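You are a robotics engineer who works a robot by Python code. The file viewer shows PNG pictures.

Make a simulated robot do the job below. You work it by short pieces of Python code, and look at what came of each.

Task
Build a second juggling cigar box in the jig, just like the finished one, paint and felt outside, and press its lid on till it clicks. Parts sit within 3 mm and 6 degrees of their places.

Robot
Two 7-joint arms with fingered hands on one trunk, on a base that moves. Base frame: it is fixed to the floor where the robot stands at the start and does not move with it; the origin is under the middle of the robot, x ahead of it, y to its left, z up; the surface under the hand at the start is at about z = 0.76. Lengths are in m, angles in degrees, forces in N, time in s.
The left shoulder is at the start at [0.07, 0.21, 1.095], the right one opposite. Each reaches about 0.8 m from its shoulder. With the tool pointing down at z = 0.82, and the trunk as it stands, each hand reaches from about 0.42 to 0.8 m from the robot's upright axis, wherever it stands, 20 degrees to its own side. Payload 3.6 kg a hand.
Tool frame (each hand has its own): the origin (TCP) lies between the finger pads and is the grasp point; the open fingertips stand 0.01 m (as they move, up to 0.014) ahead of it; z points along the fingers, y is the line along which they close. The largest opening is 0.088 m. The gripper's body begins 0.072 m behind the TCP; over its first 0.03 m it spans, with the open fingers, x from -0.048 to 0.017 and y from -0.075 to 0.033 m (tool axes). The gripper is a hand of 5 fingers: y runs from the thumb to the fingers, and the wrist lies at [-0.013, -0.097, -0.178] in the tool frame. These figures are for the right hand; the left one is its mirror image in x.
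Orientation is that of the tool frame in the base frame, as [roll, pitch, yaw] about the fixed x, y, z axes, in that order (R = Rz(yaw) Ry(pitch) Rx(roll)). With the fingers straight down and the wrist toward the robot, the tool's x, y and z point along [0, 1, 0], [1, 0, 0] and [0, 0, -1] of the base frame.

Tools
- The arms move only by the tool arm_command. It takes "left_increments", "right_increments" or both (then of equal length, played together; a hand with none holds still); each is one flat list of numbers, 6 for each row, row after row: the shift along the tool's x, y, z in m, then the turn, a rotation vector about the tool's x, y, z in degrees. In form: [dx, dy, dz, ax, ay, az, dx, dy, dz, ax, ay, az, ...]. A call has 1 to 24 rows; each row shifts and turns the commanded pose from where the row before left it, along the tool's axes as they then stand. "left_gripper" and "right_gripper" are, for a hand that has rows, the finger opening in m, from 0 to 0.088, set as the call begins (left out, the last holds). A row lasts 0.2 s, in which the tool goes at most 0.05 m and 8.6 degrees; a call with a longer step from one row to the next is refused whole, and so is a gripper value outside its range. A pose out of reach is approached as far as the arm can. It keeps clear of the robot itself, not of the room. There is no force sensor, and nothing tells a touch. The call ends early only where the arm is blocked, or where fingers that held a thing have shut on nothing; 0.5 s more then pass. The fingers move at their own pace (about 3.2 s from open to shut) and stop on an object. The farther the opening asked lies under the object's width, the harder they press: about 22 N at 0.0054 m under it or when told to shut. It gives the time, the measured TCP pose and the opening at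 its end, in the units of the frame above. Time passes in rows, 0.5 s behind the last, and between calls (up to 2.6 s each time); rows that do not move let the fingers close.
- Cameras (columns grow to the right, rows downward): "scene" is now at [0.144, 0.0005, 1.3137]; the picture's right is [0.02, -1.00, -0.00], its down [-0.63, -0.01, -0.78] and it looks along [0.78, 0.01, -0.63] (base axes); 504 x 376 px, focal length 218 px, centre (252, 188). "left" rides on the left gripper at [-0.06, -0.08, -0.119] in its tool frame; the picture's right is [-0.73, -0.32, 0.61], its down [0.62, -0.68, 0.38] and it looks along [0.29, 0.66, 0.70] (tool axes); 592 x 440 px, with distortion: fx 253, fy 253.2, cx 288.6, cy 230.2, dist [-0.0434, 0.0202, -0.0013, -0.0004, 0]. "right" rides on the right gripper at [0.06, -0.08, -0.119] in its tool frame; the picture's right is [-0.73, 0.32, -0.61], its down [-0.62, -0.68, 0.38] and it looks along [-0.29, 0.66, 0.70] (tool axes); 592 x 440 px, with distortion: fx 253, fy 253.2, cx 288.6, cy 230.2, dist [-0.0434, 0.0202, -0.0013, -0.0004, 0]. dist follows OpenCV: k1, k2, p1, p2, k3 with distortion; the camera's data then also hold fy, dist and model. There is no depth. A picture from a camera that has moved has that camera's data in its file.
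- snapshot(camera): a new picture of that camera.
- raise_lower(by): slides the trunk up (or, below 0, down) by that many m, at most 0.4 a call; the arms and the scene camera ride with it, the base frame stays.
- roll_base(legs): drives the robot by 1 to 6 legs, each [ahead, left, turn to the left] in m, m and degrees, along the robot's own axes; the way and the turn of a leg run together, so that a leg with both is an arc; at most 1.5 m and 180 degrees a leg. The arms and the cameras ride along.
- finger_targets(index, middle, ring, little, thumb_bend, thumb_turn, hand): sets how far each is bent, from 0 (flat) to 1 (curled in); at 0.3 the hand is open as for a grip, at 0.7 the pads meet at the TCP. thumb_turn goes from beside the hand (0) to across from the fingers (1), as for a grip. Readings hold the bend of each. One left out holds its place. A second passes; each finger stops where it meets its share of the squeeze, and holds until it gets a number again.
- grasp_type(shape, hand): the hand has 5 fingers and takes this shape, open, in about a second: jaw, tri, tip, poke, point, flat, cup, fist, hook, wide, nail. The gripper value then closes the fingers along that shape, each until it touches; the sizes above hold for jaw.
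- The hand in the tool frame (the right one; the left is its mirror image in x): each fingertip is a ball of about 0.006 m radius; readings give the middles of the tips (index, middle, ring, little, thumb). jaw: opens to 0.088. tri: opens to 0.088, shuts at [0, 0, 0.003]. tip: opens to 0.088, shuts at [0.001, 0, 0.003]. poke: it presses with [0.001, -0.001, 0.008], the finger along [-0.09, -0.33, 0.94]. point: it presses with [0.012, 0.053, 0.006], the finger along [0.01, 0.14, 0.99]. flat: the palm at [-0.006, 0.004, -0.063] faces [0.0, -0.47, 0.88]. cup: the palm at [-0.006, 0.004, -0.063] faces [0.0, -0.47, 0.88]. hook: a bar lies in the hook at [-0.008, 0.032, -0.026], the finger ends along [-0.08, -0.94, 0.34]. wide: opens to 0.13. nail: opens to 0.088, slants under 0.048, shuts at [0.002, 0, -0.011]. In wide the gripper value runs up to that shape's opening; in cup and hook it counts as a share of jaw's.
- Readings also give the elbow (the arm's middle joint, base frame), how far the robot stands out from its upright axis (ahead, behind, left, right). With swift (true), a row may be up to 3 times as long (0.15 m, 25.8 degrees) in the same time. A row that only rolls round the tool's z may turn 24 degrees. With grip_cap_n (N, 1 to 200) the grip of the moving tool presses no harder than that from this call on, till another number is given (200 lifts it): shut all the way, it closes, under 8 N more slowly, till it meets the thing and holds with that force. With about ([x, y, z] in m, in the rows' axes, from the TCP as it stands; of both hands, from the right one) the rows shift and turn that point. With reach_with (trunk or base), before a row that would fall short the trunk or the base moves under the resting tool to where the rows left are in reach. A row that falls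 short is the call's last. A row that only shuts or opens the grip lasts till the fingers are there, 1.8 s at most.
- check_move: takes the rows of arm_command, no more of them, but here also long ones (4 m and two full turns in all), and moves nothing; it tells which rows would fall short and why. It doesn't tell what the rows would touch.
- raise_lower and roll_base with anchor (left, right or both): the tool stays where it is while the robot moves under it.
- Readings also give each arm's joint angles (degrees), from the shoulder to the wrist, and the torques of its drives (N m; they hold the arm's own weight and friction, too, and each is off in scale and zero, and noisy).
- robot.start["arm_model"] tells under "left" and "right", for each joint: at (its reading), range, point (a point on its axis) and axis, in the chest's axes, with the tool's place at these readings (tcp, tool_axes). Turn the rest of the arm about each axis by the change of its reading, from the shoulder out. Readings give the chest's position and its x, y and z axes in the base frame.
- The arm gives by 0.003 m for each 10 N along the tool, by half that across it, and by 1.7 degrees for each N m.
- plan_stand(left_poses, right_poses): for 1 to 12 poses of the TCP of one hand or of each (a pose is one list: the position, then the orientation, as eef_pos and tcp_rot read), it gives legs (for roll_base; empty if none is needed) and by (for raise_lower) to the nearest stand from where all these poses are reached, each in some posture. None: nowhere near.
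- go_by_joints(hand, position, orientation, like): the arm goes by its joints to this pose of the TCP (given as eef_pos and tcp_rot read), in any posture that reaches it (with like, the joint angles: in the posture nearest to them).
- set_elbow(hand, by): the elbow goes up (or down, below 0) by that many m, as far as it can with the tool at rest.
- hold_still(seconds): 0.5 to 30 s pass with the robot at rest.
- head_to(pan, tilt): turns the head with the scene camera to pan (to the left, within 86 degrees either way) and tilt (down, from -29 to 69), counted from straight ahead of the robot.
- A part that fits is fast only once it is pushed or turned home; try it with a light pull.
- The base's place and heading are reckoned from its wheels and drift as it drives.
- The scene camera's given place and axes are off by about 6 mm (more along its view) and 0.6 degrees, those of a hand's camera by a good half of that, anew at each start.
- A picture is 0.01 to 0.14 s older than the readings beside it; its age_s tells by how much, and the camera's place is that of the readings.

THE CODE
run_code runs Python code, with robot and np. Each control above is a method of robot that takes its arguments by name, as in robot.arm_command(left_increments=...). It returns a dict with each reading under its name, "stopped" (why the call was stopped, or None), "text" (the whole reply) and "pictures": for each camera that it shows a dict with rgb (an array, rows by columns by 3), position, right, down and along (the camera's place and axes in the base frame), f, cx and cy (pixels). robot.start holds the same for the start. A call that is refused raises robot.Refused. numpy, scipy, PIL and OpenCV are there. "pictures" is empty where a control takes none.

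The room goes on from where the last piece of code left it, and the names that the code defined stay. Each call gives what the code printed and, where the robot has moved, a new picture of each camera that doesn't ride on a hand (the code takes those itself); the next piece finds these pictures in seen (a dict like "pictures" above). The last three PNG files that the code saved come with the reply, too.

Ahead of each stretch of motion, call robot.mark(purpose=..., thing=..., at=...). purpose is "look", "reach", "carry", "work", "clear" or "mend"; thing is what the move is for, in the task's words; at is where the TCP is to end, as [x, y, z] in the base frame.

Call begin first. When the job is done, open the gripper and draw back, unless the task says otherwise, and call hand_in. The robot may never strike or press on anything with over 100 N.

Request:
begin()

```text
The code runs in /workdir/runs/start0.
t: 0.0
left_eef_pos: [0.572, 0.121, 0.9692]
left_tcp_rot: [-179.9, 0.1, 90.0]
left_width: 0.0874
left_shape: jaw
left_bend: [0.3, 0.3, 0.3, 0.3, 0.3, 0.97]
left_fingertips: [[-0.0046, 0.0489, 0.0016], [0.0094, 0.0497, 0.0027], [0.0228, 0.0502, 0.0005], [0.0365, 0.0485, -0.0161], [0.0006, -0.051, 0.0009]]
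left_joint angles: [93.3, 39.6, -84.4, 104.4, 60.7, -81.0, 65.9]
left_joint torques: [12.56, -0.81, 4.75, -1.17, -0.57, 0.28, 0.06]
left_elbow: [0.3272, 0.3854, 1.1124]
right_eef_pos: [0.4553, -0.313, 1.0041]
right_tcp_rot: [-179.8, 0.0, 90.0]
right_width: 0.0882
right_shape: jaw
right_bend: [0.3, 0.3, 0.3, 0.3, 0.3, 0.97]
right_fingertips: [[0.0048, 0.0492, 0.002], [-0.009, 0.0506, 0.0028], [-0.0227, 0.0504, -0.0007], [-0.036, 0.048, -0.0161], [0.0003, -0.0501, 0.0014]]
right_joint angles: [76.9, 80.7, -57.4, 126.8, -106.2, 80.8, -134.8]
right_joint torques: [10.68, 2.36, 3.89, -1.08, -0.27, -0.38, 0.03]
right_elbow: [0.1471, -0.5103, 1.0933]
trunk travel left (down, up): [-0.63, 0.31]
robot x, y, heading: [0.0002, -0.0003, -0.2]
stands out: [0.635, 0.267, 0.448, 0.579]
chest position: [0.0029, -0.0017, 1.0949]
chest axes: [[1.0, 0.0, -0.0026], [0.0, 1.0, 0.0007], [0.0026, -0.0007, 1.0]]
head pan, tilt: [0.9, 38.5]
at 0 s; pictures: scene
```

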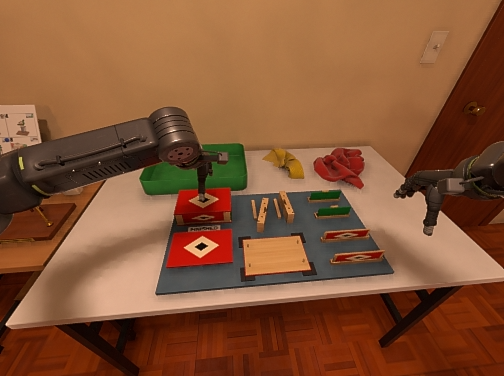

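```python
from PIL import Image
import cv2, json
print(robot.start.keys())
print(robot.start['arm_model'])
def save(p,name,crop=None,s=1):
    im=Image.fromarray(p['rgb'])
    if crop: im=im.crop(crop)
    im=im.resize((int(im.width*s),int(im.height*s)),Image.LANCZOS)
    im.save(name)
S0=robot.snapshot(camera='scene')
print(S0.keys())
S0=S0['pictures']['scene']
print({k:v for k,v in S0.items() if k!='rgb'})
L0=robot.snapshot(camera='left')['pictures']['left']
R0=robot.snapshot(camera='right')['pictures']['right']
print({k:v for k,v in L0.items() if k!='rgb'})
save(S0,'s.png',(140,170,410,310),5)
save(L0,'l.png',None,2)
save(R0,'r.png',None,2)
```

```text
dict_keys(['stopped', 'text', 't', 'left_eef_pos', 'left_tcp_rot', 'left_width', 'left_shape', 'left_bend', 'left_fingertips', 'left_joint angles', 'left_joint torques', 'left_elbow', 'right_eef_pos', 'right_tcp_rot', 'right_width', 'right_shape', 'right_bend', 'right_fingertips', 'right_joint angles', 'right_joint torques', 'right_elbow', 'trunk travel left (down, up)', 'robot x, y, heading', 'stands out', 'chest position', 'chest axes', 'head pan, tilt', 'pictures', 'arm_model'])
{'left': {'at': [93.3, 39.64, -84.43, 104.45, 60.74, -80.96, 65.88], 'range': [[-66.0, 170.0], [-23.0, 147.0], [-147.0, 147.0], [2.0, 144.0], [-164.0, 164.0], [-81.0, 81.0], [-172.0, 172.0]], 'point': [[0.0672, 0.1431, 0.0002], [0.0672, 0.2111, 0.0002], [0.1379, 0.2698, 0.0044], [0.3213, 0.3845, 0.0182], [0.3863, 0.3129, 0.0316], [0.4687, 0.1344, 0.0554], [0.502, 0.1344, 0.0116]], 'axis': [[0.0, -1.0, 0.0007], [-0.0601, 0.0007, 0.9982], [-0.7687, -0.638, -0.0458], [0.1216, -0.0754, -0.9897], [-0.4163, 0.9013, -0.1198], [-0.7267, -0.409, -0.5519], [-0.6051, 0.0008, 0.7961]], 'slides': [False, False, False, False, False, False, False], 'tcp':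 [0.5663, 0.1216, -0.1221], 'tool_axes': [[0.0002, 1.0, -0.0008], [1.0, -0.0002, 0.0041], [0.0041, -0.0008, -1.0]]}, 'right': {'at': [76.91, 80.66, -57.4, 126.79, -106.21, 80.77, -134.8], 'range': [[-66.0, 170.0], [-23.0, 147.0], [-147.0, 147.0], [2.0, 144.0], [-164.0, 164.0], [-81.0, 81.0], [-172.0, 172.0]], 'point': [[0.0672, -0.1416, 0.0004], [0.0672, -0.2095, 0.0005], [0.0817, -0.3003, -0.0028], [0.1428, -0.5082, -0.0006], [0.2233, -0.4636, 0.0318], [0.3522, -0.3248, 0.0897], [0.3855, -0.3249, 0.0459]], 'axis': [[0.0, -1.0, 0.0007], [-0.2239, -0.0007, -0.9746], [0.1582, -0.9868, -0.0356], [-0.3295, -0.0868, 0.9402], [0.6507, 0.7006, 0.2927], [-0.5649, 0.7043, -0.43], [0.6052, -0.0006, -0.7961]], 'slides': [False, False, False, False, False, False, False], 'tcp': [0.4498, -0.3123, -0.0877], 'tool_axes': [[-0.0001, 1.0, -0.0008], [1.0, 0.0001, 0.0043], [0.0043, -0.0008, -1.0]]}}
dict_keys(['stopped', 'text', 'taken', 'pictures'])
{'position': array([1.4400e-01, 5.0000e-04, 1.3137e+00]), 'right': array([ 1.560e-02, -9.999e-01, -7.000e-04]), 'down': array([-0.6251, -0.0092, -0.7805]), 'along': array([ 0.7804,  0.0126, -0.6251]), 'f': 217.8, 'cx': 252.0, 'cy': 188.0, 'age_s': 0.041}
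{'position': array([0.4937, 0.06  , 1.09  ]), 'right': array([-0.3229, -0.7257, -0.6075]), 'down': array([-0.6819,  0.6236, -0.3824]), 'along': array([ 0.6563,  0.2908, -0.6962]), 'f': 253.0, 'cx': 288.6, 'cy': 230.2, 'fy': 253.2, 'dist': array([-0.0434,  0.0202, -0.0013, -0.0004,  0.    ]), 'model': 'radial', 'age_s': 0.045}
at 0 s; pictures: s.png, l.png, r.png
```

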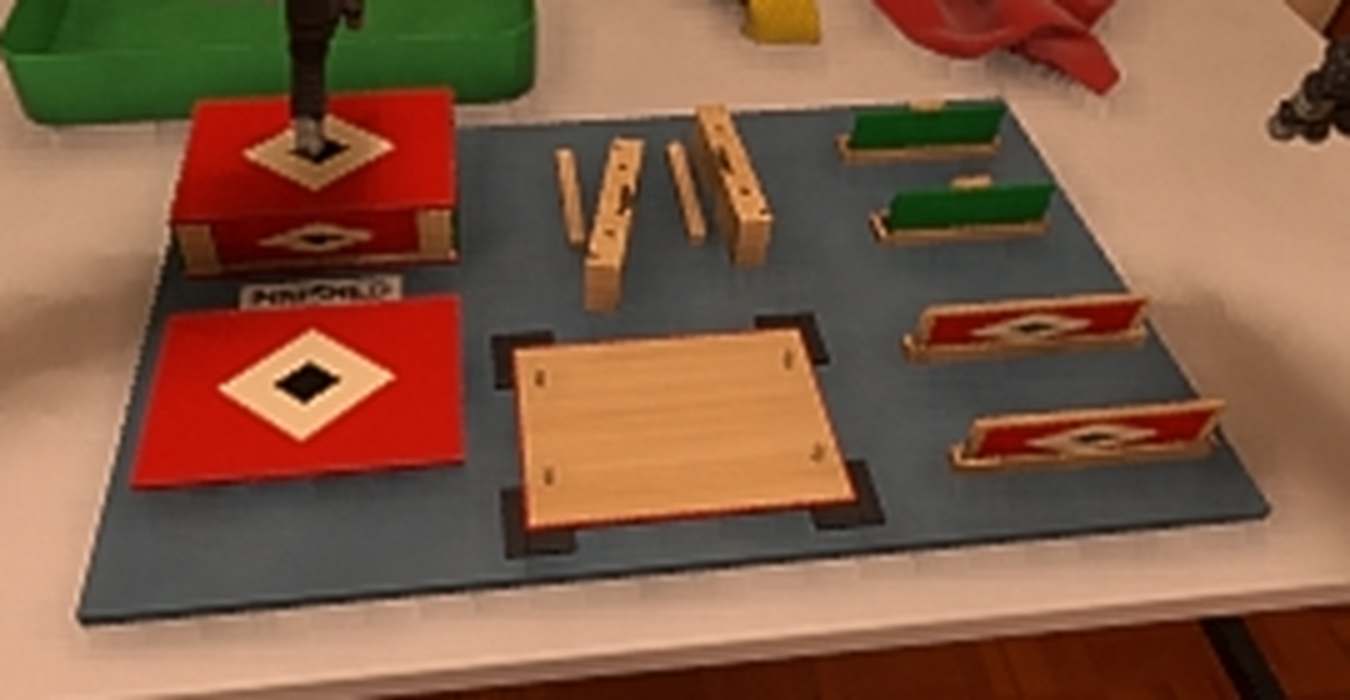

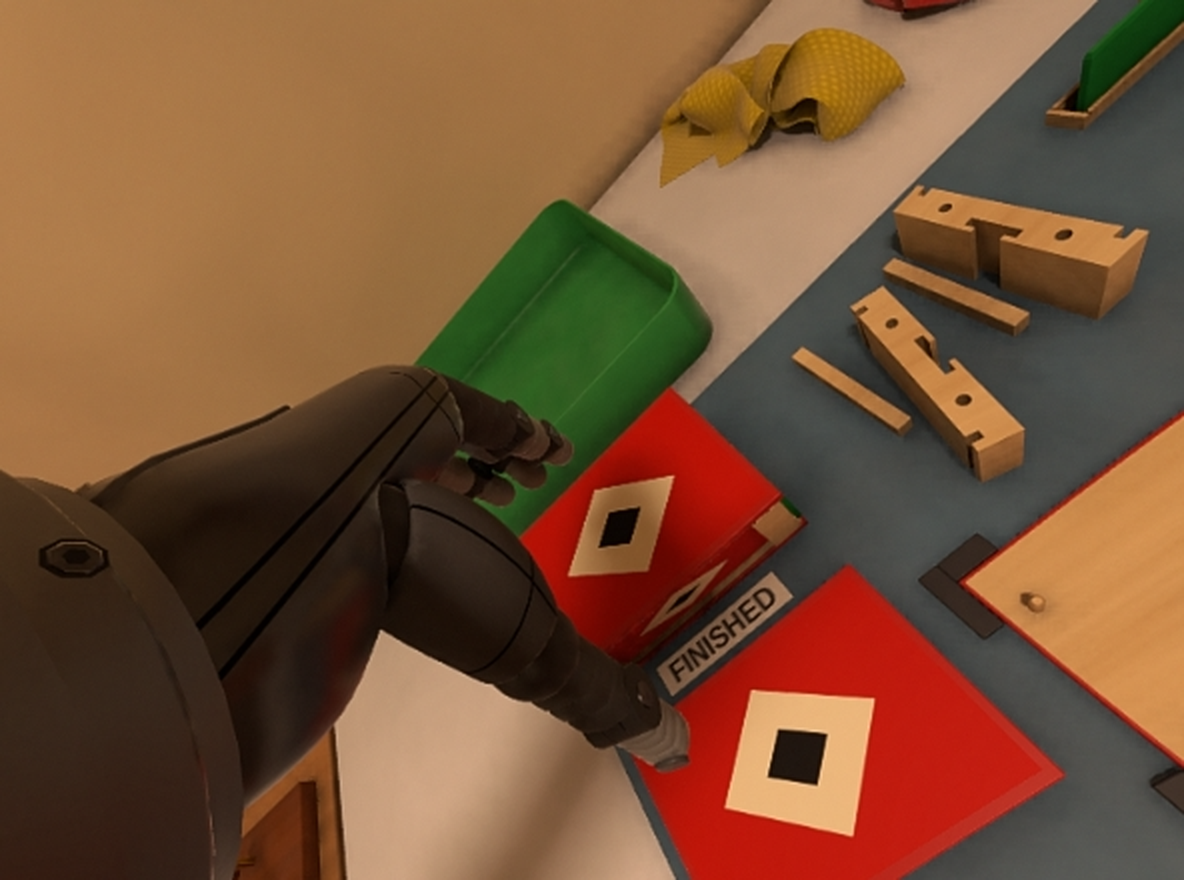

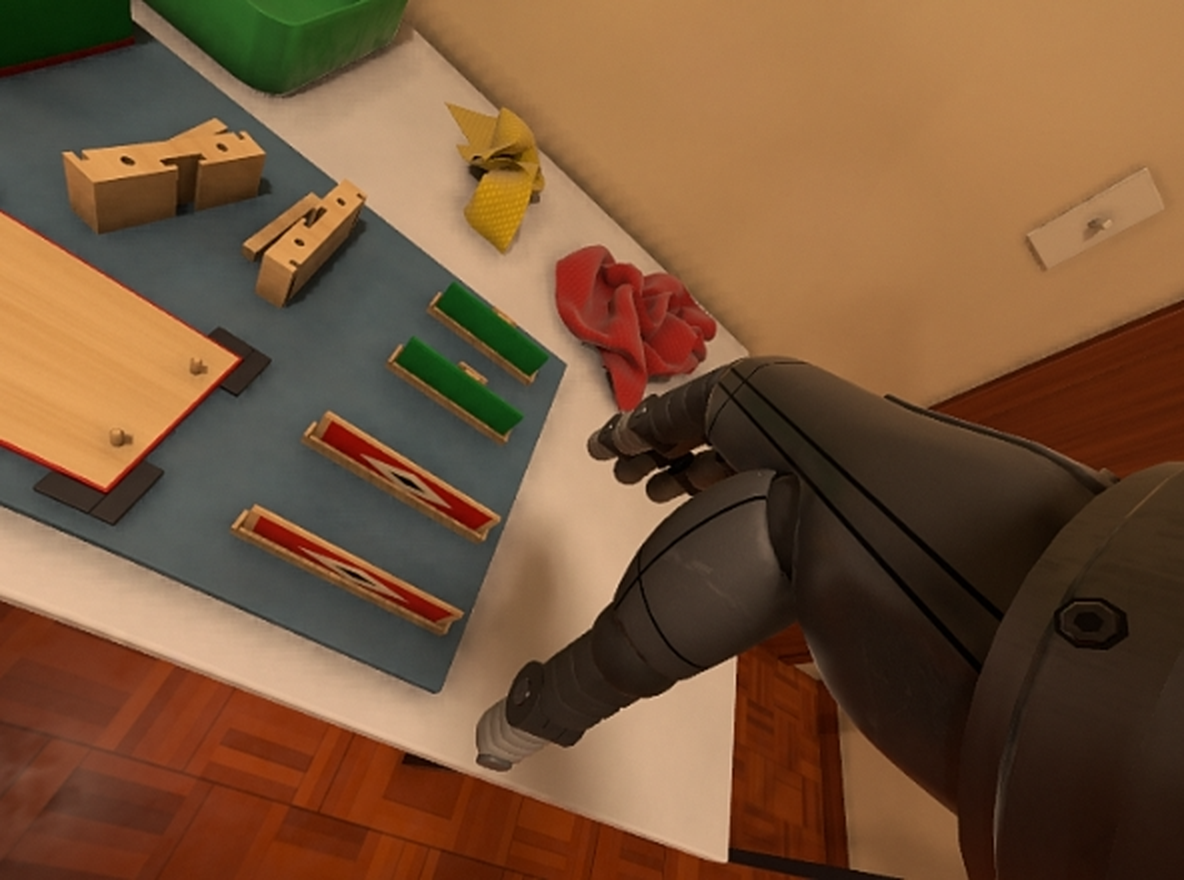

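```python
save(L0,'a.png',(380,70,592,260),6)
save(R0,'b.png',(0,0,220,170),6)
save(R0,'c.png',(100,120,300,340),6)
```

```text
at 0 s; pictures: a.png, b.png, c.png
```

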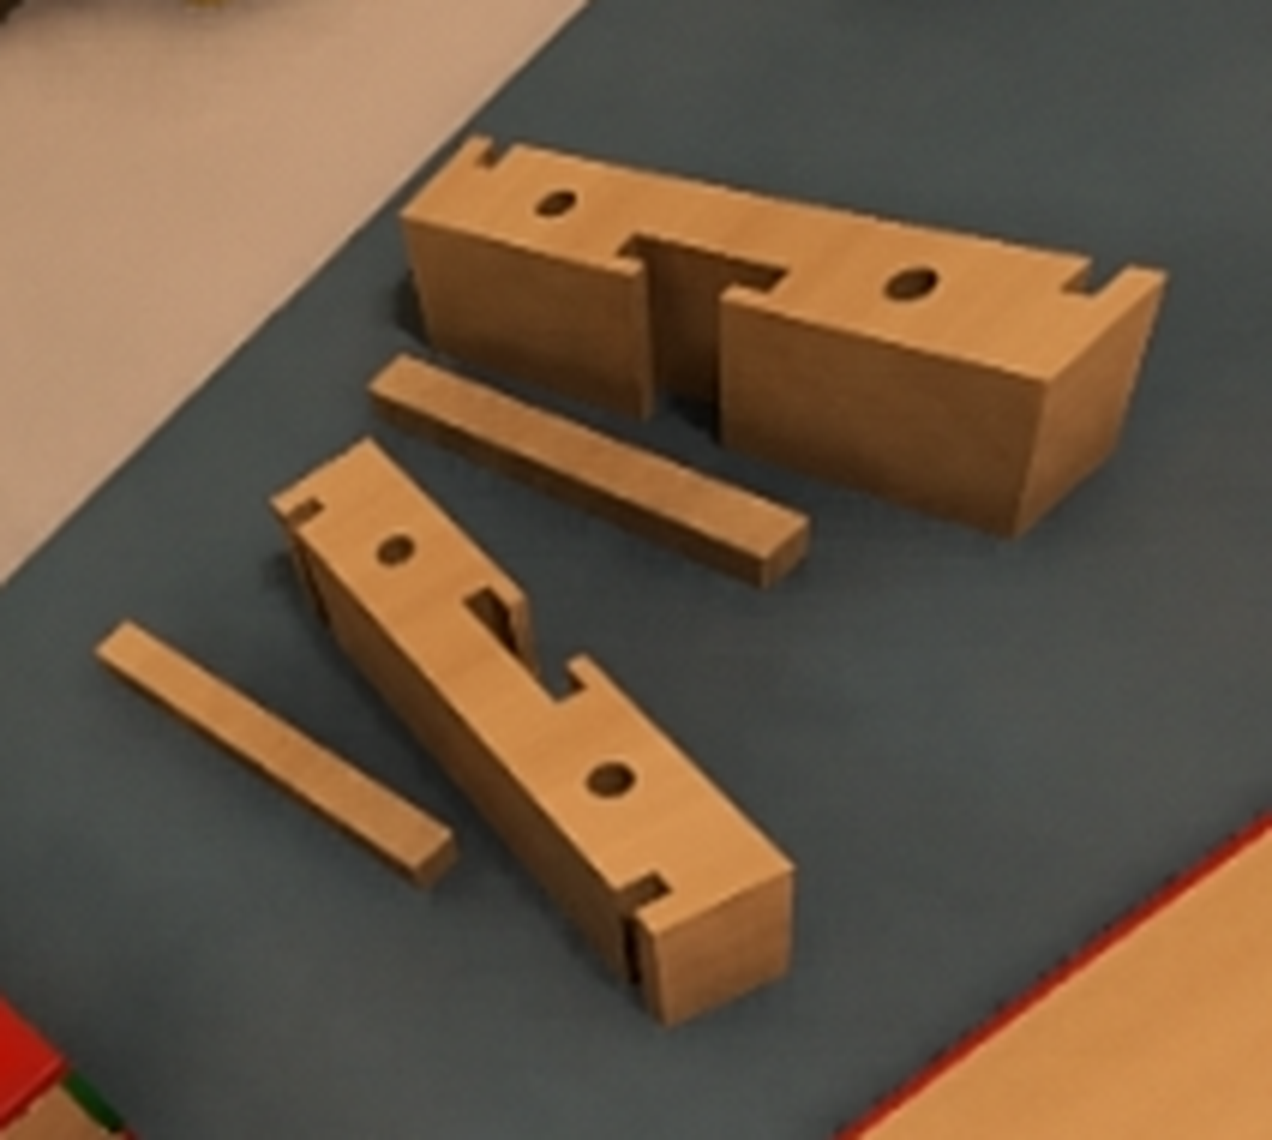

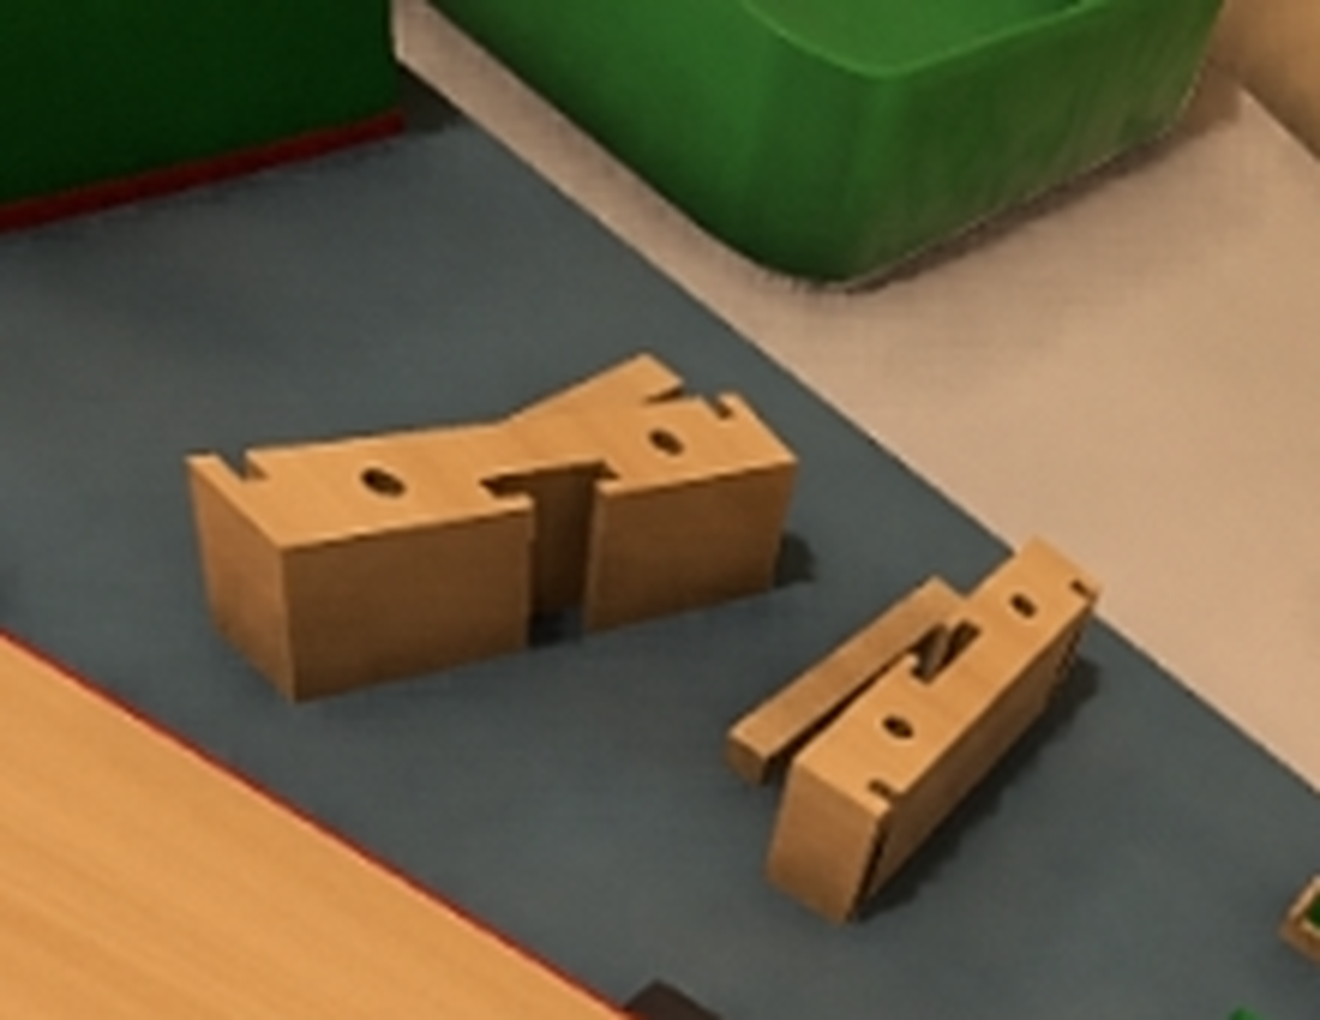

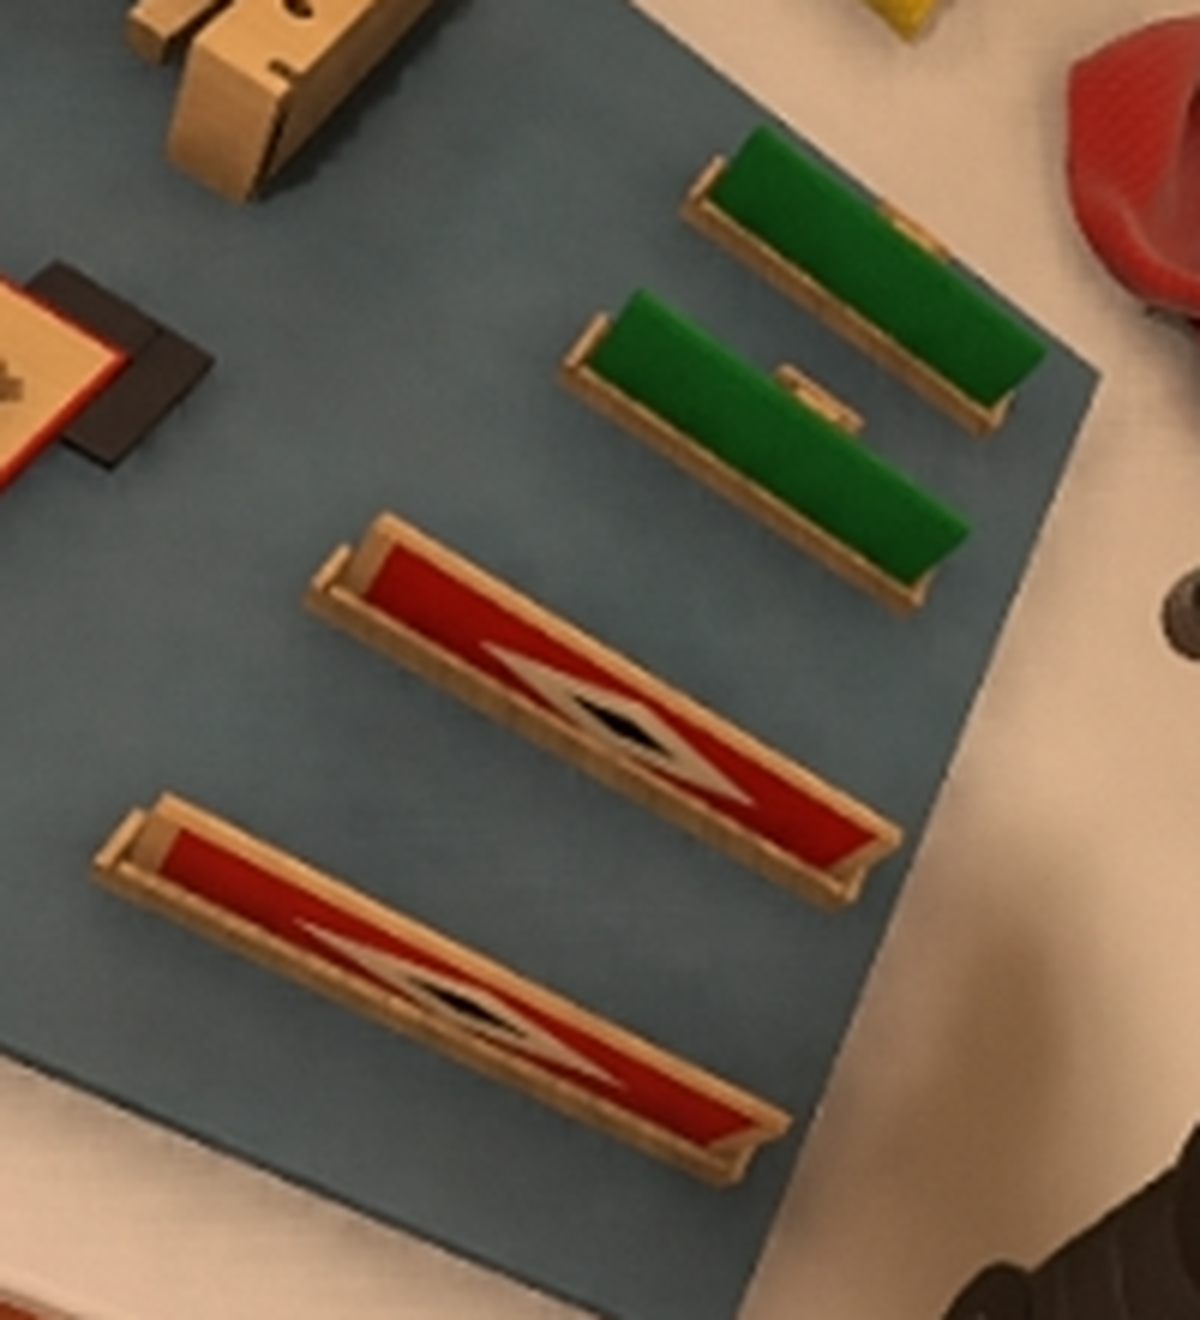

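```python
save(L0,'a.png',(250,180,450,360),6)
save(R0,'b.png',(0,90,160,280),6)
save(S0,'c.png',(160,180,320,280),8)
```

```text
at 0 s; pictures: a.png, b.png, c.png
```

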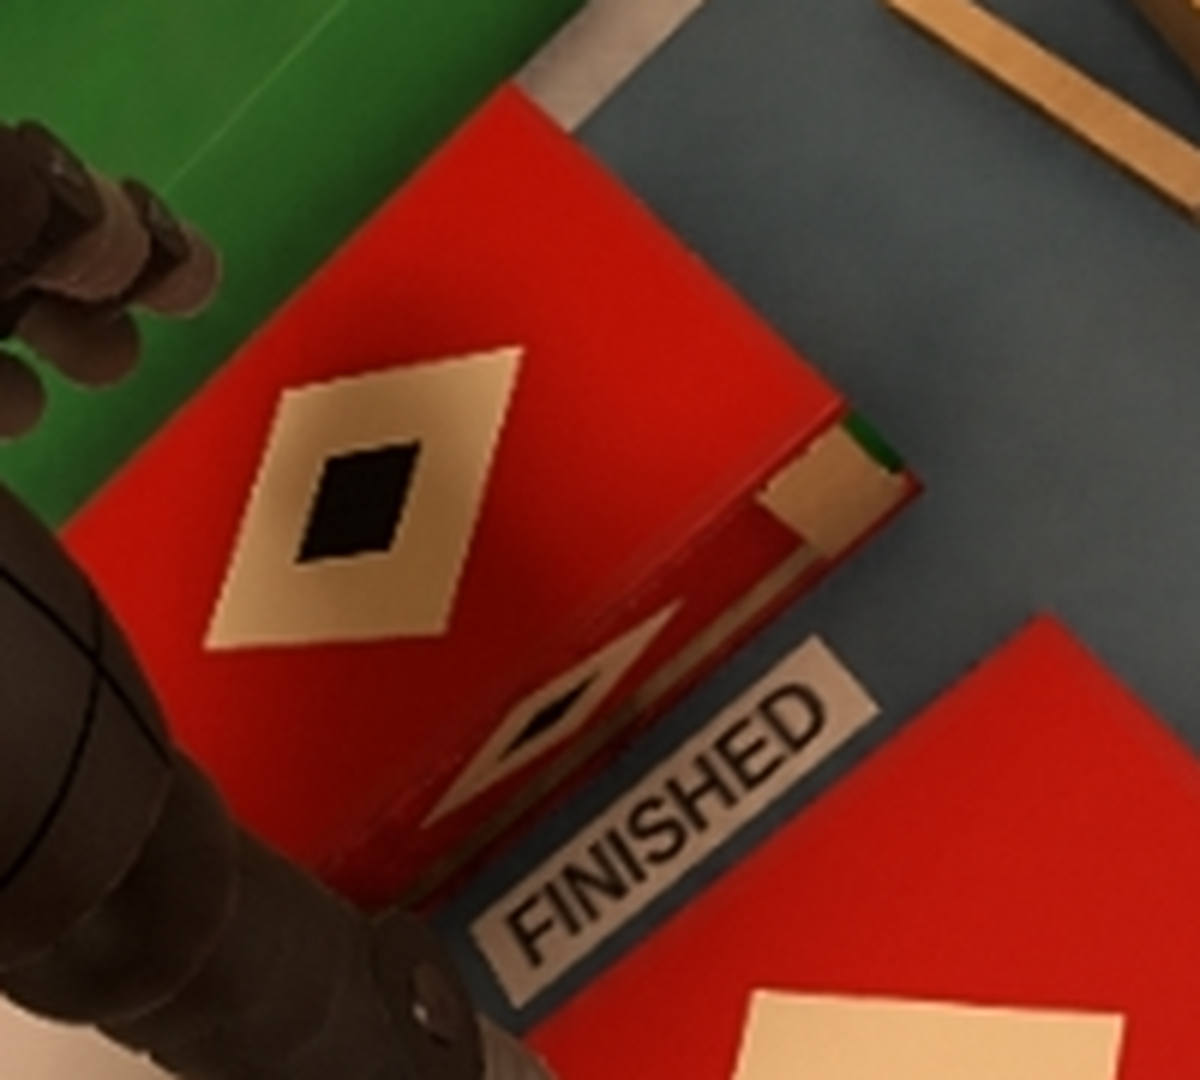

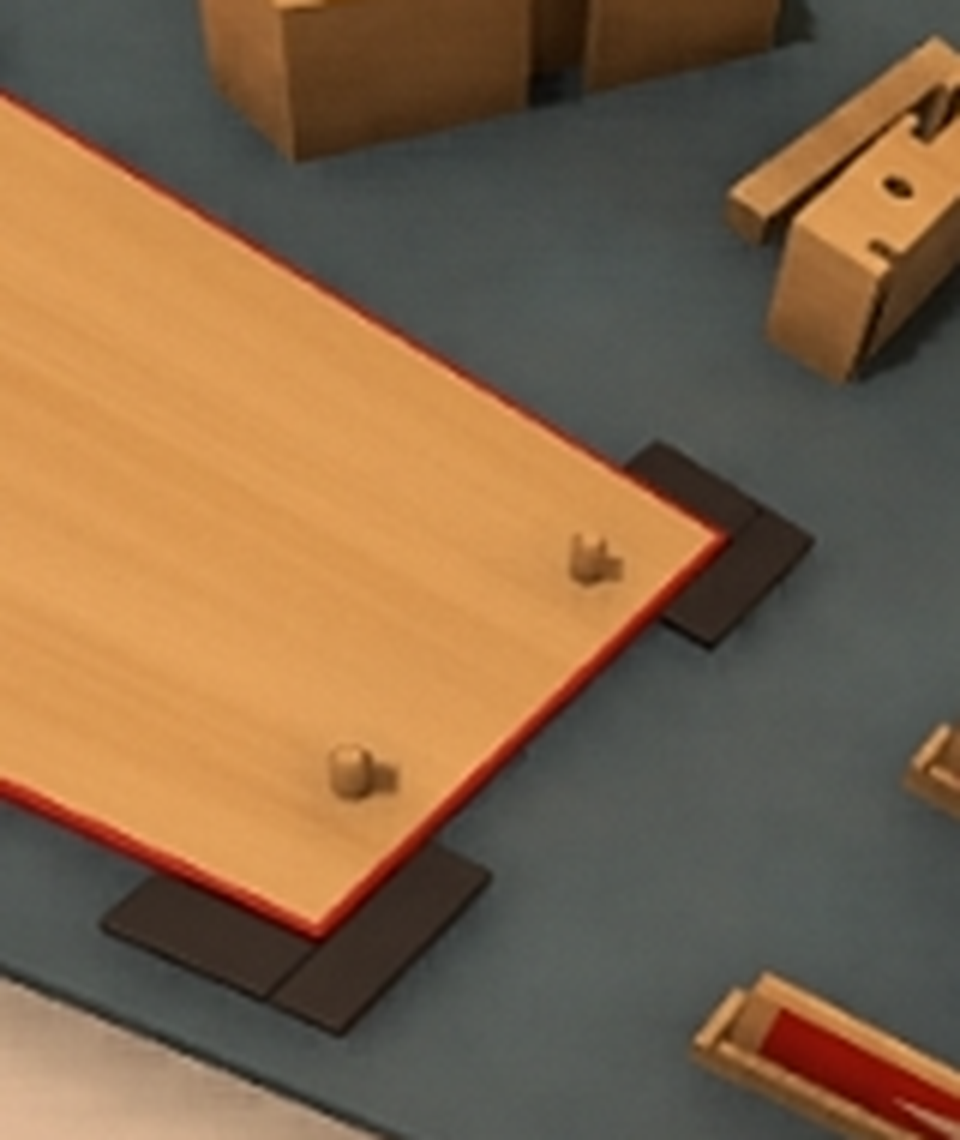

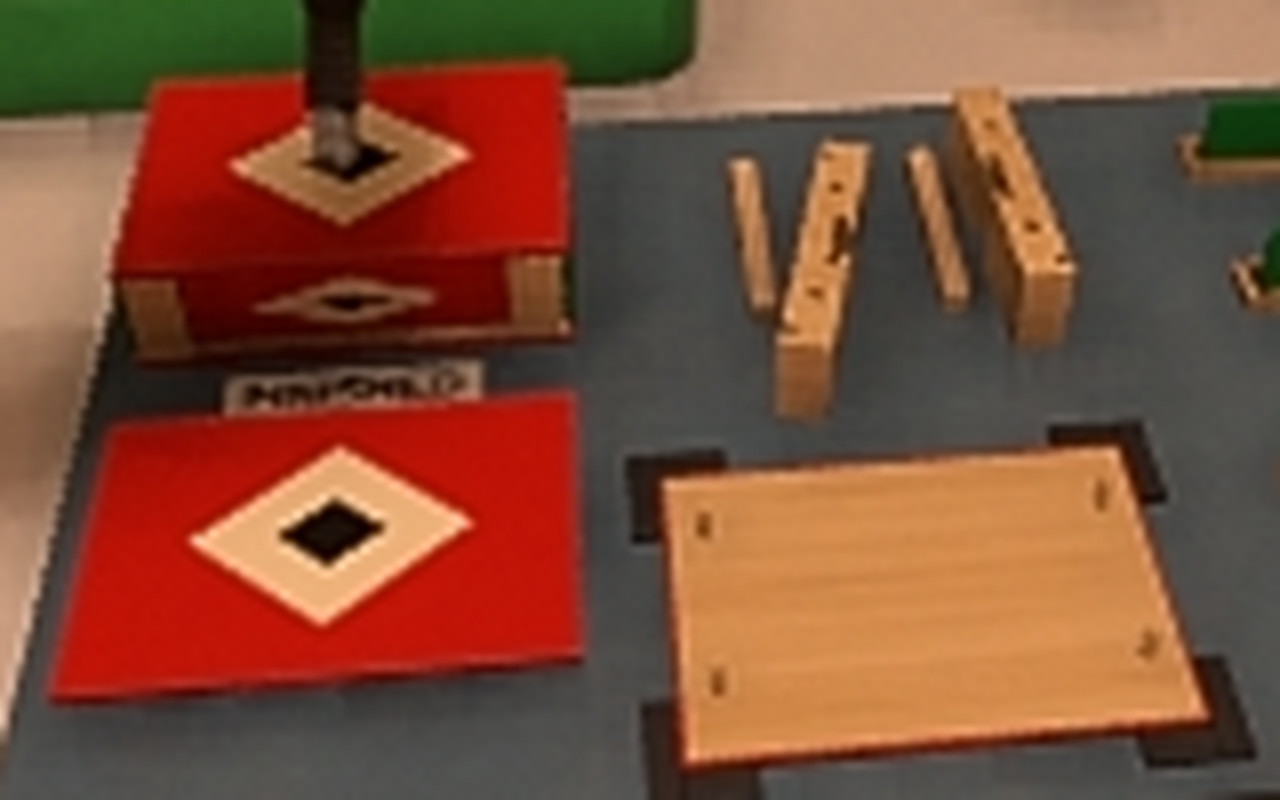

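```python
from scipy.spatial.transform import Rotation as Rot
from scipy.optimize import least_squares
np.set_printoptions(precision=4,suppress=True,linewidth=150)
def KD(p):
    K=np.array([[p['f'],0,p['cx']],[0,p.get('fy',p['f']),p['cy']],[0,0,1.]])
    D=np.array(p.get('dist',np.zeros(5)),float)
    return K,D
def camR(p):
    M=np.array([p['right'],p['down'],p['along']],float).T
    u,s,vt=np.linalg.svd(M); return u@vt
# pixel convention: continuous coordinates, pixel i covers [i,i+1)  (PIXOFF tunes this)
PIXOFF=0.0
def ray(p,uv):
    K,D=KD(p)
    x=cv2.undistortPointsIter(np.array([[[uv[0]-PIXOFF,uv[1]-PIXOFF]]],float),K,D,None,None,(3,50,1e-9))[0,0]
    d=camR(p)@np.array([x[0],x[1],1]); return np.array(p['position'],float),d/np.linalg.norm(d)
def proj(p,P):
    K,D=KD(p); P=np.atleast_2d(np.array(P,float))
    c=(P-np.array(p['position']))@camR(p)
    uv,_=cv2.projectPoints(c,np.zeros(3),np.zeros(3),K,D); return uv[:,0]+PIXOFF
def onz(p,uv,z):
    o,d=ray(p,uv); return o+d*(z-o[2])/d[2]
def tri(*obs):
    A=np.zeros((3,3));b=np.zeros(3);rs=[]
    for p,uv in obs:
        o,d=ray(p,uv);M=np.eye(3)-np.outer(d,d);A+=M;b+=M@o;rs.append((o,M))
    P=np.linalg.solve(A,b)
    return P,np.array([np.linalg.norm(M@(P-o)) for o,M in rs])
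def cz(x0,y0,s): return lambda u,v:(x0+u/s,y0+v/s)
la=cz(380,70,6); rb=cz(0,0,6); sc=cz(160,180,8); rb2=cz(0,90,6); rc=cz(100,120,6)
pts={
'A hole near':[(L0,la(611,779)),(R0,rb(382,482)),(S0,sc(816,293))],
'A hole far':[(L0,la(396,550)),(R0,rb(666,441)),(S0,sc(836,188))],
'A top near out':[(L0,la(795,868)),(R0,rb(282,548))],
'A top near in':[(L0,la(655,935)),(R0,rb(187,459))],
'A top far out':[(L0,la(369,436)),(R0,rb(798,461))],
'A top far in':[(L0,la(270,498)),(R0,rb(738,394))],
'A bot near out':[(L0,la(790,972)),(R0,rb(297,701))],
'B hole near':[(L0,la(911,284)),(R0,rb(898,727)),(S0,sc(1032,226))],
'B hole far':[(L0,la(556,203)),(R0,rb(1022,604)),(S0,sc(992,125))],
'B top near out':[(L0,la(1046,381)),(R0,rb(793,762))],
'B top near in':[(L0,la(1168,274)),(R0,rb(880,818))],
'B top far out':[(L0,la(401,214)),(R0,rb(1032,535))],
'B bot near out':[(L0,la(1014,540)),(R0,rb(768,880))],
'base far right':[(S0,sc(1120,444)),(R0,rb2(728,538))],
'base near right':[(S0,sc(1210,718)),(R0,rb2(318,938))],
}
for k,v in pts.items():
    print(k,*tri(*v[:2]), *(tri(*v) if len(v)>2 else ''))
```

```text
A hole near [ 0.6135 -0.0264  0.8119] [0.0009 0.0009] [ 0.6144 -0.0252  0.8159] [0.0017 0.0045 0.006 ]
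A hole far [ 0.6752 -0.0364  0.8118] [0.0007 0.0007] [ 0.6762 -0.035   0.8149] [0.0021 0.0039 0.0058]
A top near out [ 0.5858 -0.0322  0.8111] [0.0005 0.0005]
A top near in [ 0.5888 -0.0122  0.8112] [0.0007 0.0007]
A top far out [ 0.7001 -0.0509  0.8117] [0.0008 0.0008]
A top far in [ 0.7042 -0.0311  0.8112] [0.0007 0.0007]
A bot near out [ 0.5857 -0.0322  0.7688] [0.0005 0.0005]
B hole near [ 0.6543 -0.1154  0.8113] [0.0007 0.0007] [ 0.6551 -0.1139  0.8146] [0.0018 0.0039 0.0056]
B hole far [ 0.7156 -0.1048  0.8118] [0.0007 0.0007] [ 0.7166 -0.1035  0.815 ] [0.0022 0.004  0.0061]
B top near out [ 0.6267 -0.1101  0.8101] [0.0009 0.0009]
B top near in [ 0.6297 -0.1301  0.8105] [0.0006 0.0006]
B top far out [ 0.7394 -0.0905  0.8116] [0.0009 0.0009]
B bot near out [ 0.627  -0.1108  0.7667] [0.0005 0.0005]
base far right [ 0.5761 -0.1424  0.7755] [0.0049 0.0049]
base near right [ 0.4608 -0.1553  0.7767] [0.005 0.005]
at 0 s; pictures: none, as the robot has not moved
```

```python
def ortho(p,z,xr,yr,res=0.0004,name=None,grid=0.01,marks=None):
    xs=np.arange(xr[1],xr[0],-res); ys=np.arange(yr[1],yr[0],-res)
    Y,X=np.meshgrid(ys,xs); P=np.stack([X,Y,np.full_like(X,z)],-1).reshape(-1,3)
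    uv=proj(p,P).reshape(len(xs),len(ys),2).astype(np.float32)-0.5
    c=((P-p['position'])@camR(p)); bad=(c[:,2]<0.01)|(np.hypot(c[:,0],c[:,1])>1.8*c[:,2])
    uv[bad.reshape(uv.shape[:2])]=-100
    im=cv2.remap(p['rgb'],uv[...,0],uv[...,1],cv2.INTER_CUBIC).copy()
    if grid:
        ov=im.copy()
        for x in np.arange(np.ceil(xr[0]/grid)*grid,xr[1],grid):
            r=int(round((xr[1]-x)/res)); cv2.line(ov,(0,r),(im.shape[1],r),(255,255,255),1); cv2.putText(im,'%.3f'%x,(2,r-2),0,0.4,(255,255,0),1); cv2.putText(ov,'%.3f'%x,(2,r-2),0,0.4,(255,255,0),1)
        for y in np.arange(np.ceil(yr[0]/grid)*grid,yr[1],grid):
            c=int(round((yr[1]-y)/res)); cv2.line(ov,(c,0),(c,im.shape[0]),(255,255,255),1); cv2.putText(im,'%.2f'%y,(c+2,12),0,0.4,(255,255,0),1);cv2.putText(ov,'%.2f'%y,(c+2,12),0,0.4,(255,255,0),1)
        im=cv2.addWeighted(im,0.8,ov,0.2,0)
    if marks is not None:
        for m in marks: cv2.drawMarker(im,(int(round((yr[1]-m[1])/res)),int(round((xr[1]-m[0])/res))),(0,255,255),0,12,1)
    if name: Image.fromarray(im).save(name)
    return im
ortho(S0,0.773,(0.38,0.80),(-0.40,0.30),0.0005,'a.png',0.05)
ortho(R0,0.773,(0.38,0.80),(-0.40,0.30),0.0005,'b.png',0.05)
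ortho(L0,0.773,(0.38,0.80),(-0.40,0.30),0.0005,'c.png',0.05);
```

```text
at 0 s; pictures: a.png, b.png, c.png
```

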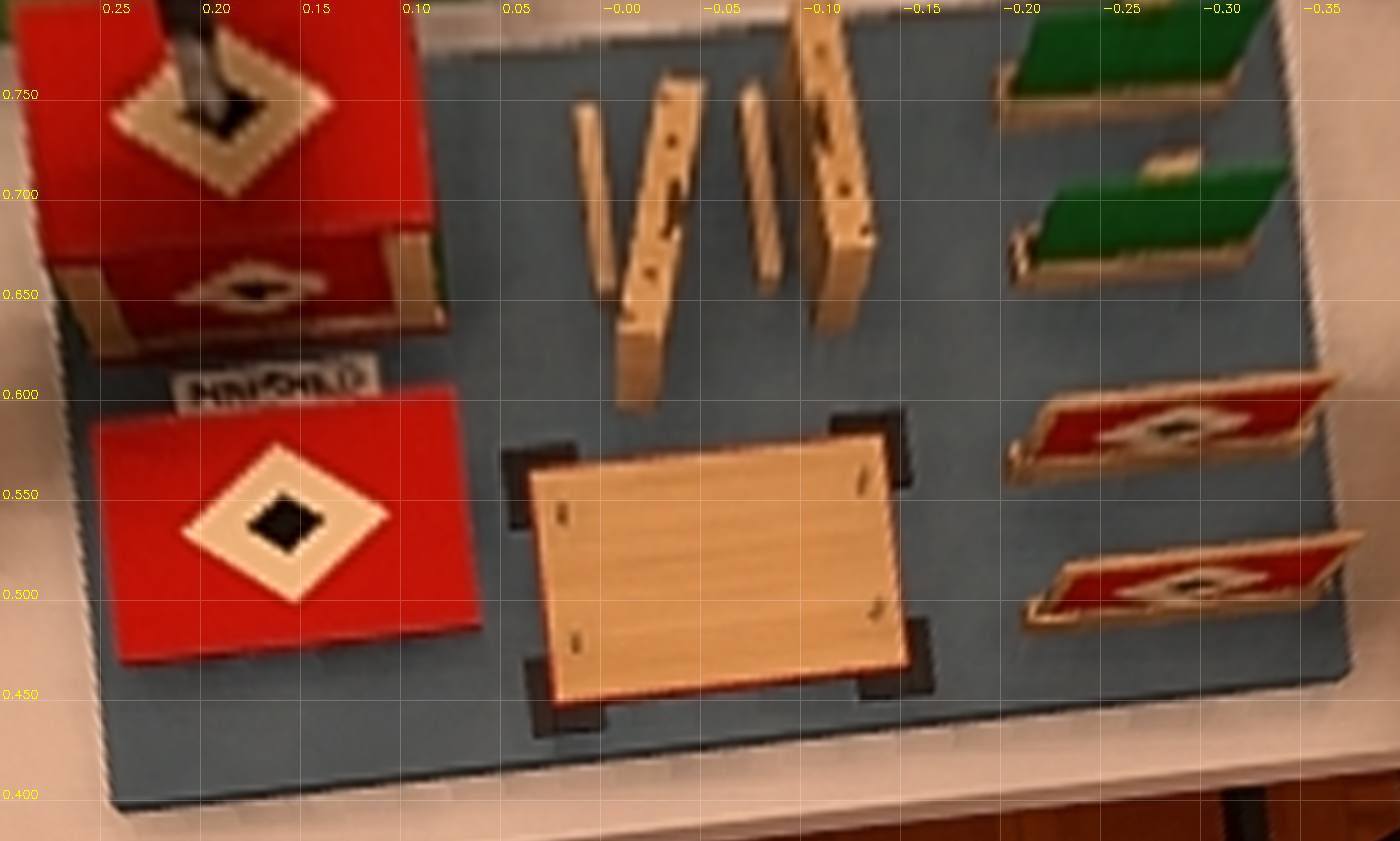

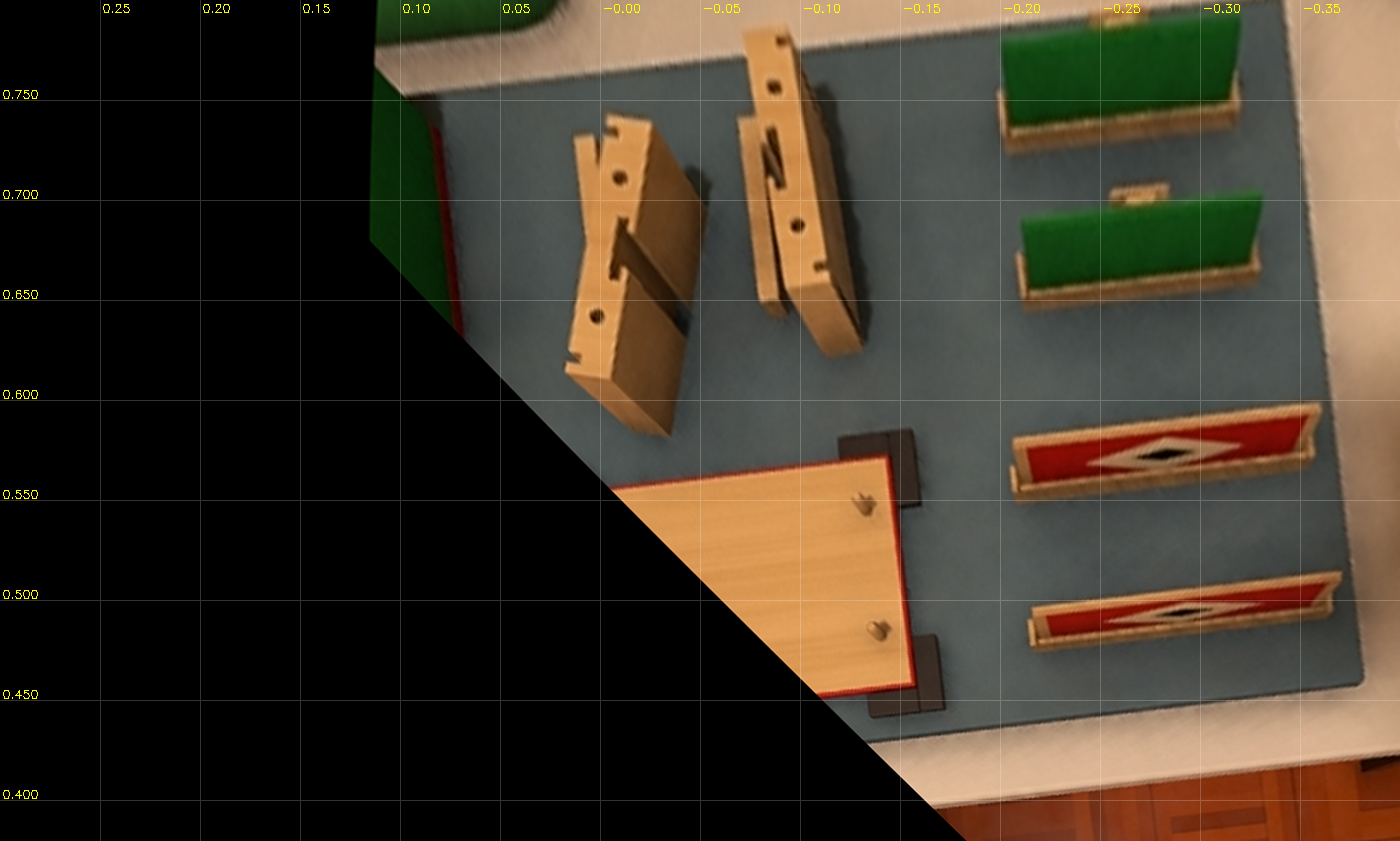

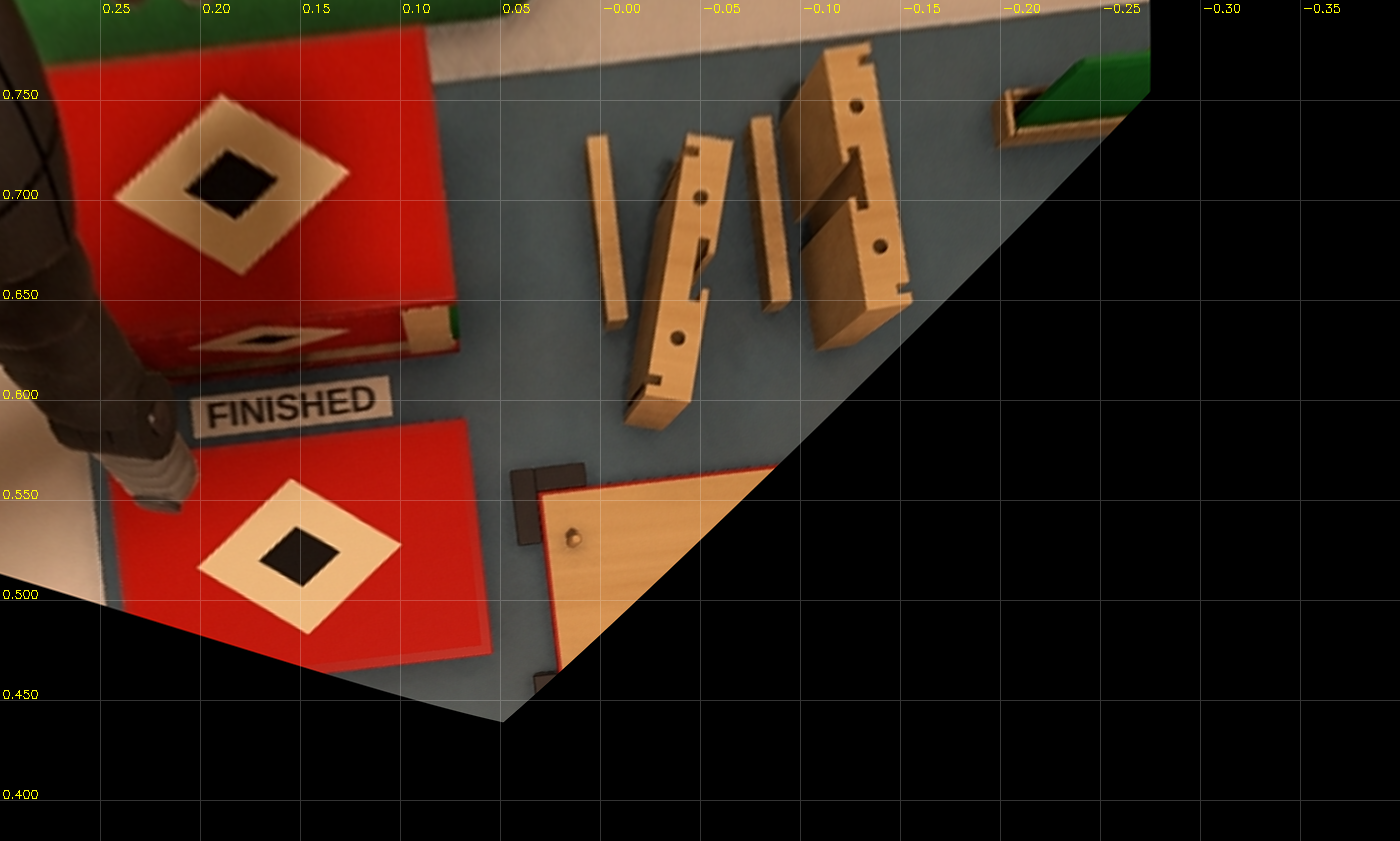

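```python
AM=robot.start['arm_model']
def fk(side,q,allpts=False):
    m=AM[side]; T=np.eye(4); pts=[]; axs=[]
    for i in range(7):
        a=np.array(m['axis'][i]);a=a/np.linalg.norm(a);p=np.array(m['point'][i])
        pts.append(T[:3,:3]@p+T[:3,3]); axs.append(T[:3,:3]@a)
        R=cv2.Rodrigues(a*np.radians(q[i]-m['at'][i]))[0];M=np.eye(4);M[:3,:3]=R;M[:3,3]=p-R@p;T=T@M
    P=T[:3,:3]@np.array(m['tcp'])+T[:3,3];Rm=T[:3,:3]@np.array(m['tool_axes']).T
    return (P,Rm,np.array(pts),np.array(axs)) if allpts else (P,Rm)
RN=np.array([[0,1,0],[1,0,0],[0,0,-1.]]).T
def Rz(a): return Rot.from_euler('z',a,degrees=True).as_matrix()
def Rx(a): return Rot.from_euler('x',a,degrees=True).as_matrix()
def Ry(a): return Rot.from_euler('y',a,degrees=True).as_matrix()
def RD(psi): return Rz(psi)@RN
def rv(R): return Rot.from_matrix(R).as_rotvec()
def ik(side,P,R,q0,it=80):
    rg=np.array(AM[side]['range']);q=np.array(q0,float);mid=rg.mean(1);h=(rg[:,1]-rg[:,0])/2
    for k in range(it):
        p,r,pts,axs=fk(side,q,True)
        e=np.r_[P-p,0.3*cv2.Rodrigues(R@r.T)[0].ravel()]
        J=np.r_[np.cross(axs,p-pts).T,0.3*axs.T]
        Ji=J.T@np.linalg.inv(J@J.T+1e-4*np.eye(6))
        g=np.exp(-(q-rg[:,0])/8)-np.exp(-(rg[:,1]-q)/8)
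        dq=np.degrees(Ji@e)+((np.eye(7)-np.linalg.pinv(J)@J)@g*15 if k<it-10 else 0)
        dq*=min(1,20/np.abs(dq).max()); q=np.clip(q+dq,rg[:,0],rg[:,1])
    return q,np.linalg.norm(e),np.min(np.minimum(q-rg[:,0],rg[:,1]-q))
def sweep(side,Pw,chest,hd=0):
    P=Rz(-hd)@(np.array(Pw)-chest); out={}
    s=1 if side=='right' else -1
    q0,e,m=ik(side,P,RD(6+s*30-hd),AM[side]['at'])
    for sg in (1,-1):
        q=q0
        for k in range(0,8):
            psi=6+s*30+sg*30*k
            q,e,m=ik(side,P,RD(psi-hd),q,40)
            if e>0.002: break
            out[psi]=int(m)
    return dict(sorted(out.items()))
import time
t=time.time()
T={'P1':(0.49,-0.29,0.80),'F1':(0.66,-0.268,0.80),'F2':(0.74,-0.26,0.80),'Lend':(0.497,0.02,0.82),'Rend':(0.515,-0.145,0.82),'far':(0.557,-0.055,0.82),'near':(0.455,-0.065,0.82)}
for ch in [(0,0,1.095),(0,0,1.25),(0.1,0,1.25),(0.12,-0.1,1.25),(0.15,0,1.35)]:
    print('chest',ch)
    for k,v in T.items():
        print('  ',k,'R',sweep('right',v,np.array(ch)))
    for k in ('F1','Lend'): print('  ',k,'L',sweep('left',T[k],np.array(ch)))
print(time.time()-t)
```

```text
chest (0, 0, 1.095)
   P1 R {}
   F1 R {}
   F2 R {}
   Lend R {-54: 6, -24: 13, 6: 18, 36: 28, 66: 1}
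code6:26: RuntimeWarning: divide by zero encountered in scalar divide
  dq*=min(1,20/np.abs(dq).max()); q=np.clip(q+dq,rg[:,0],rg[:,1])
   Rend R {-84: 3, -54: 8, -24: 12, 6: 18, 36: 24}
   far R {-84: 0, -54: 8, -24: 15, 6: 19, 36: 30}
   near R {-114: 0, -84: 5, -54: 9, -24: 11, 6: 14, 36: 21, 66: 2}
   F1 L {}
   Lend L {-144: 4, -114: 20, -84: 37, -54: 29, -24: 26, 6: 16, 36: 12, 66: 5}
chest (0, 0, 1.25)
   P1 R {-144: 0, -114: 5, -84: 7, -54: 10, -24: 2, 6: 9, 36: 12}
   F1 R {}
   F2 R {}
   Lend R {-54: 5, -24: 11, 6: 13, 36: 15, 66: 8}
   Rend R {-114: 0, -84: 5, -54: 9, -24: 14, 6: 6, 36: 27}
   far R {-84: 0, -54: 9, -24: 15, 6: 13, 36: 30}
   near R {-114: 0, -84: 4, -54: 6, -24: 8, 6: 3, 36: 10, 66: 15}
   F1 L {}
   Lend L {-144: 4, -114: 25, -84: 8, -54: 29, -24: 31, 6: 11, 36: 9, 66: 4}
chest (0.1, 0, 1.25)
   P1 R {6: 2, 36: 20}
   F1 R {}
   F2 R {}
   Lend R {-84: 0, -54: 3, -24: 5, 6: 11, 36: 0, 66: 20}
   Rend R {36: 12, 66: 9}
   far R {-114: 0, -84: 3, -54: 6, -24: 9, 6: 4, 36: 10, 66: 15}
   near R {}
   F1 L {}
   Lend L {-234: 1, -204: 3, -174: 11, -144: 24, -114: 11, -84: 6, -54: 28, -24: 18, 6: 6, 36: 3}
chest (0.12, -0.1, 1.25)
   P1 R {36: 10, 66: 9}
   F1 R {-84: 6, -54: 11, -24: 14, 6: 8, 36: 28}
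   F2 R {}
   Lend R {-24: 0, 6: 8, 36: 7, 66: 17, 96: 1}
   Rend R {-174: 8, -144: 3, -114: 3, -84: 4, -54: 5, -24: 5, 6: 2, 36: 0, 66: 21}
   far R {-54: 2, -24: 7, 6: 14, 36: 6, 66: 25}
   near R {}
   F1 L {-54: 11, -24: 9}
   Lend L {-54: 27, -24: 22, 6: 0, 36: 0}
chest (0.15, 0, 1.35)
   P1 R {6: 0, 36: 12, 66: 12}
   F1 R {-114: 5, -84: 13, -54: 20, -24: 0, 6: 6, 36: 20, 66: 4}
   F2 R {}
   Lend R {}
   Rend R {36: 2, 66: 15}
   far R {}
   near R {}
   F1 L {}
   Lend L {-234: 2, -204: 6, -174: 15, -144: 24, -114: 9, -84: 14, -54: 32, -24: 22, 6: 3, 36: 9}
3.424607515335083
at 0 s; pictures: none, as the robot has not moved
```

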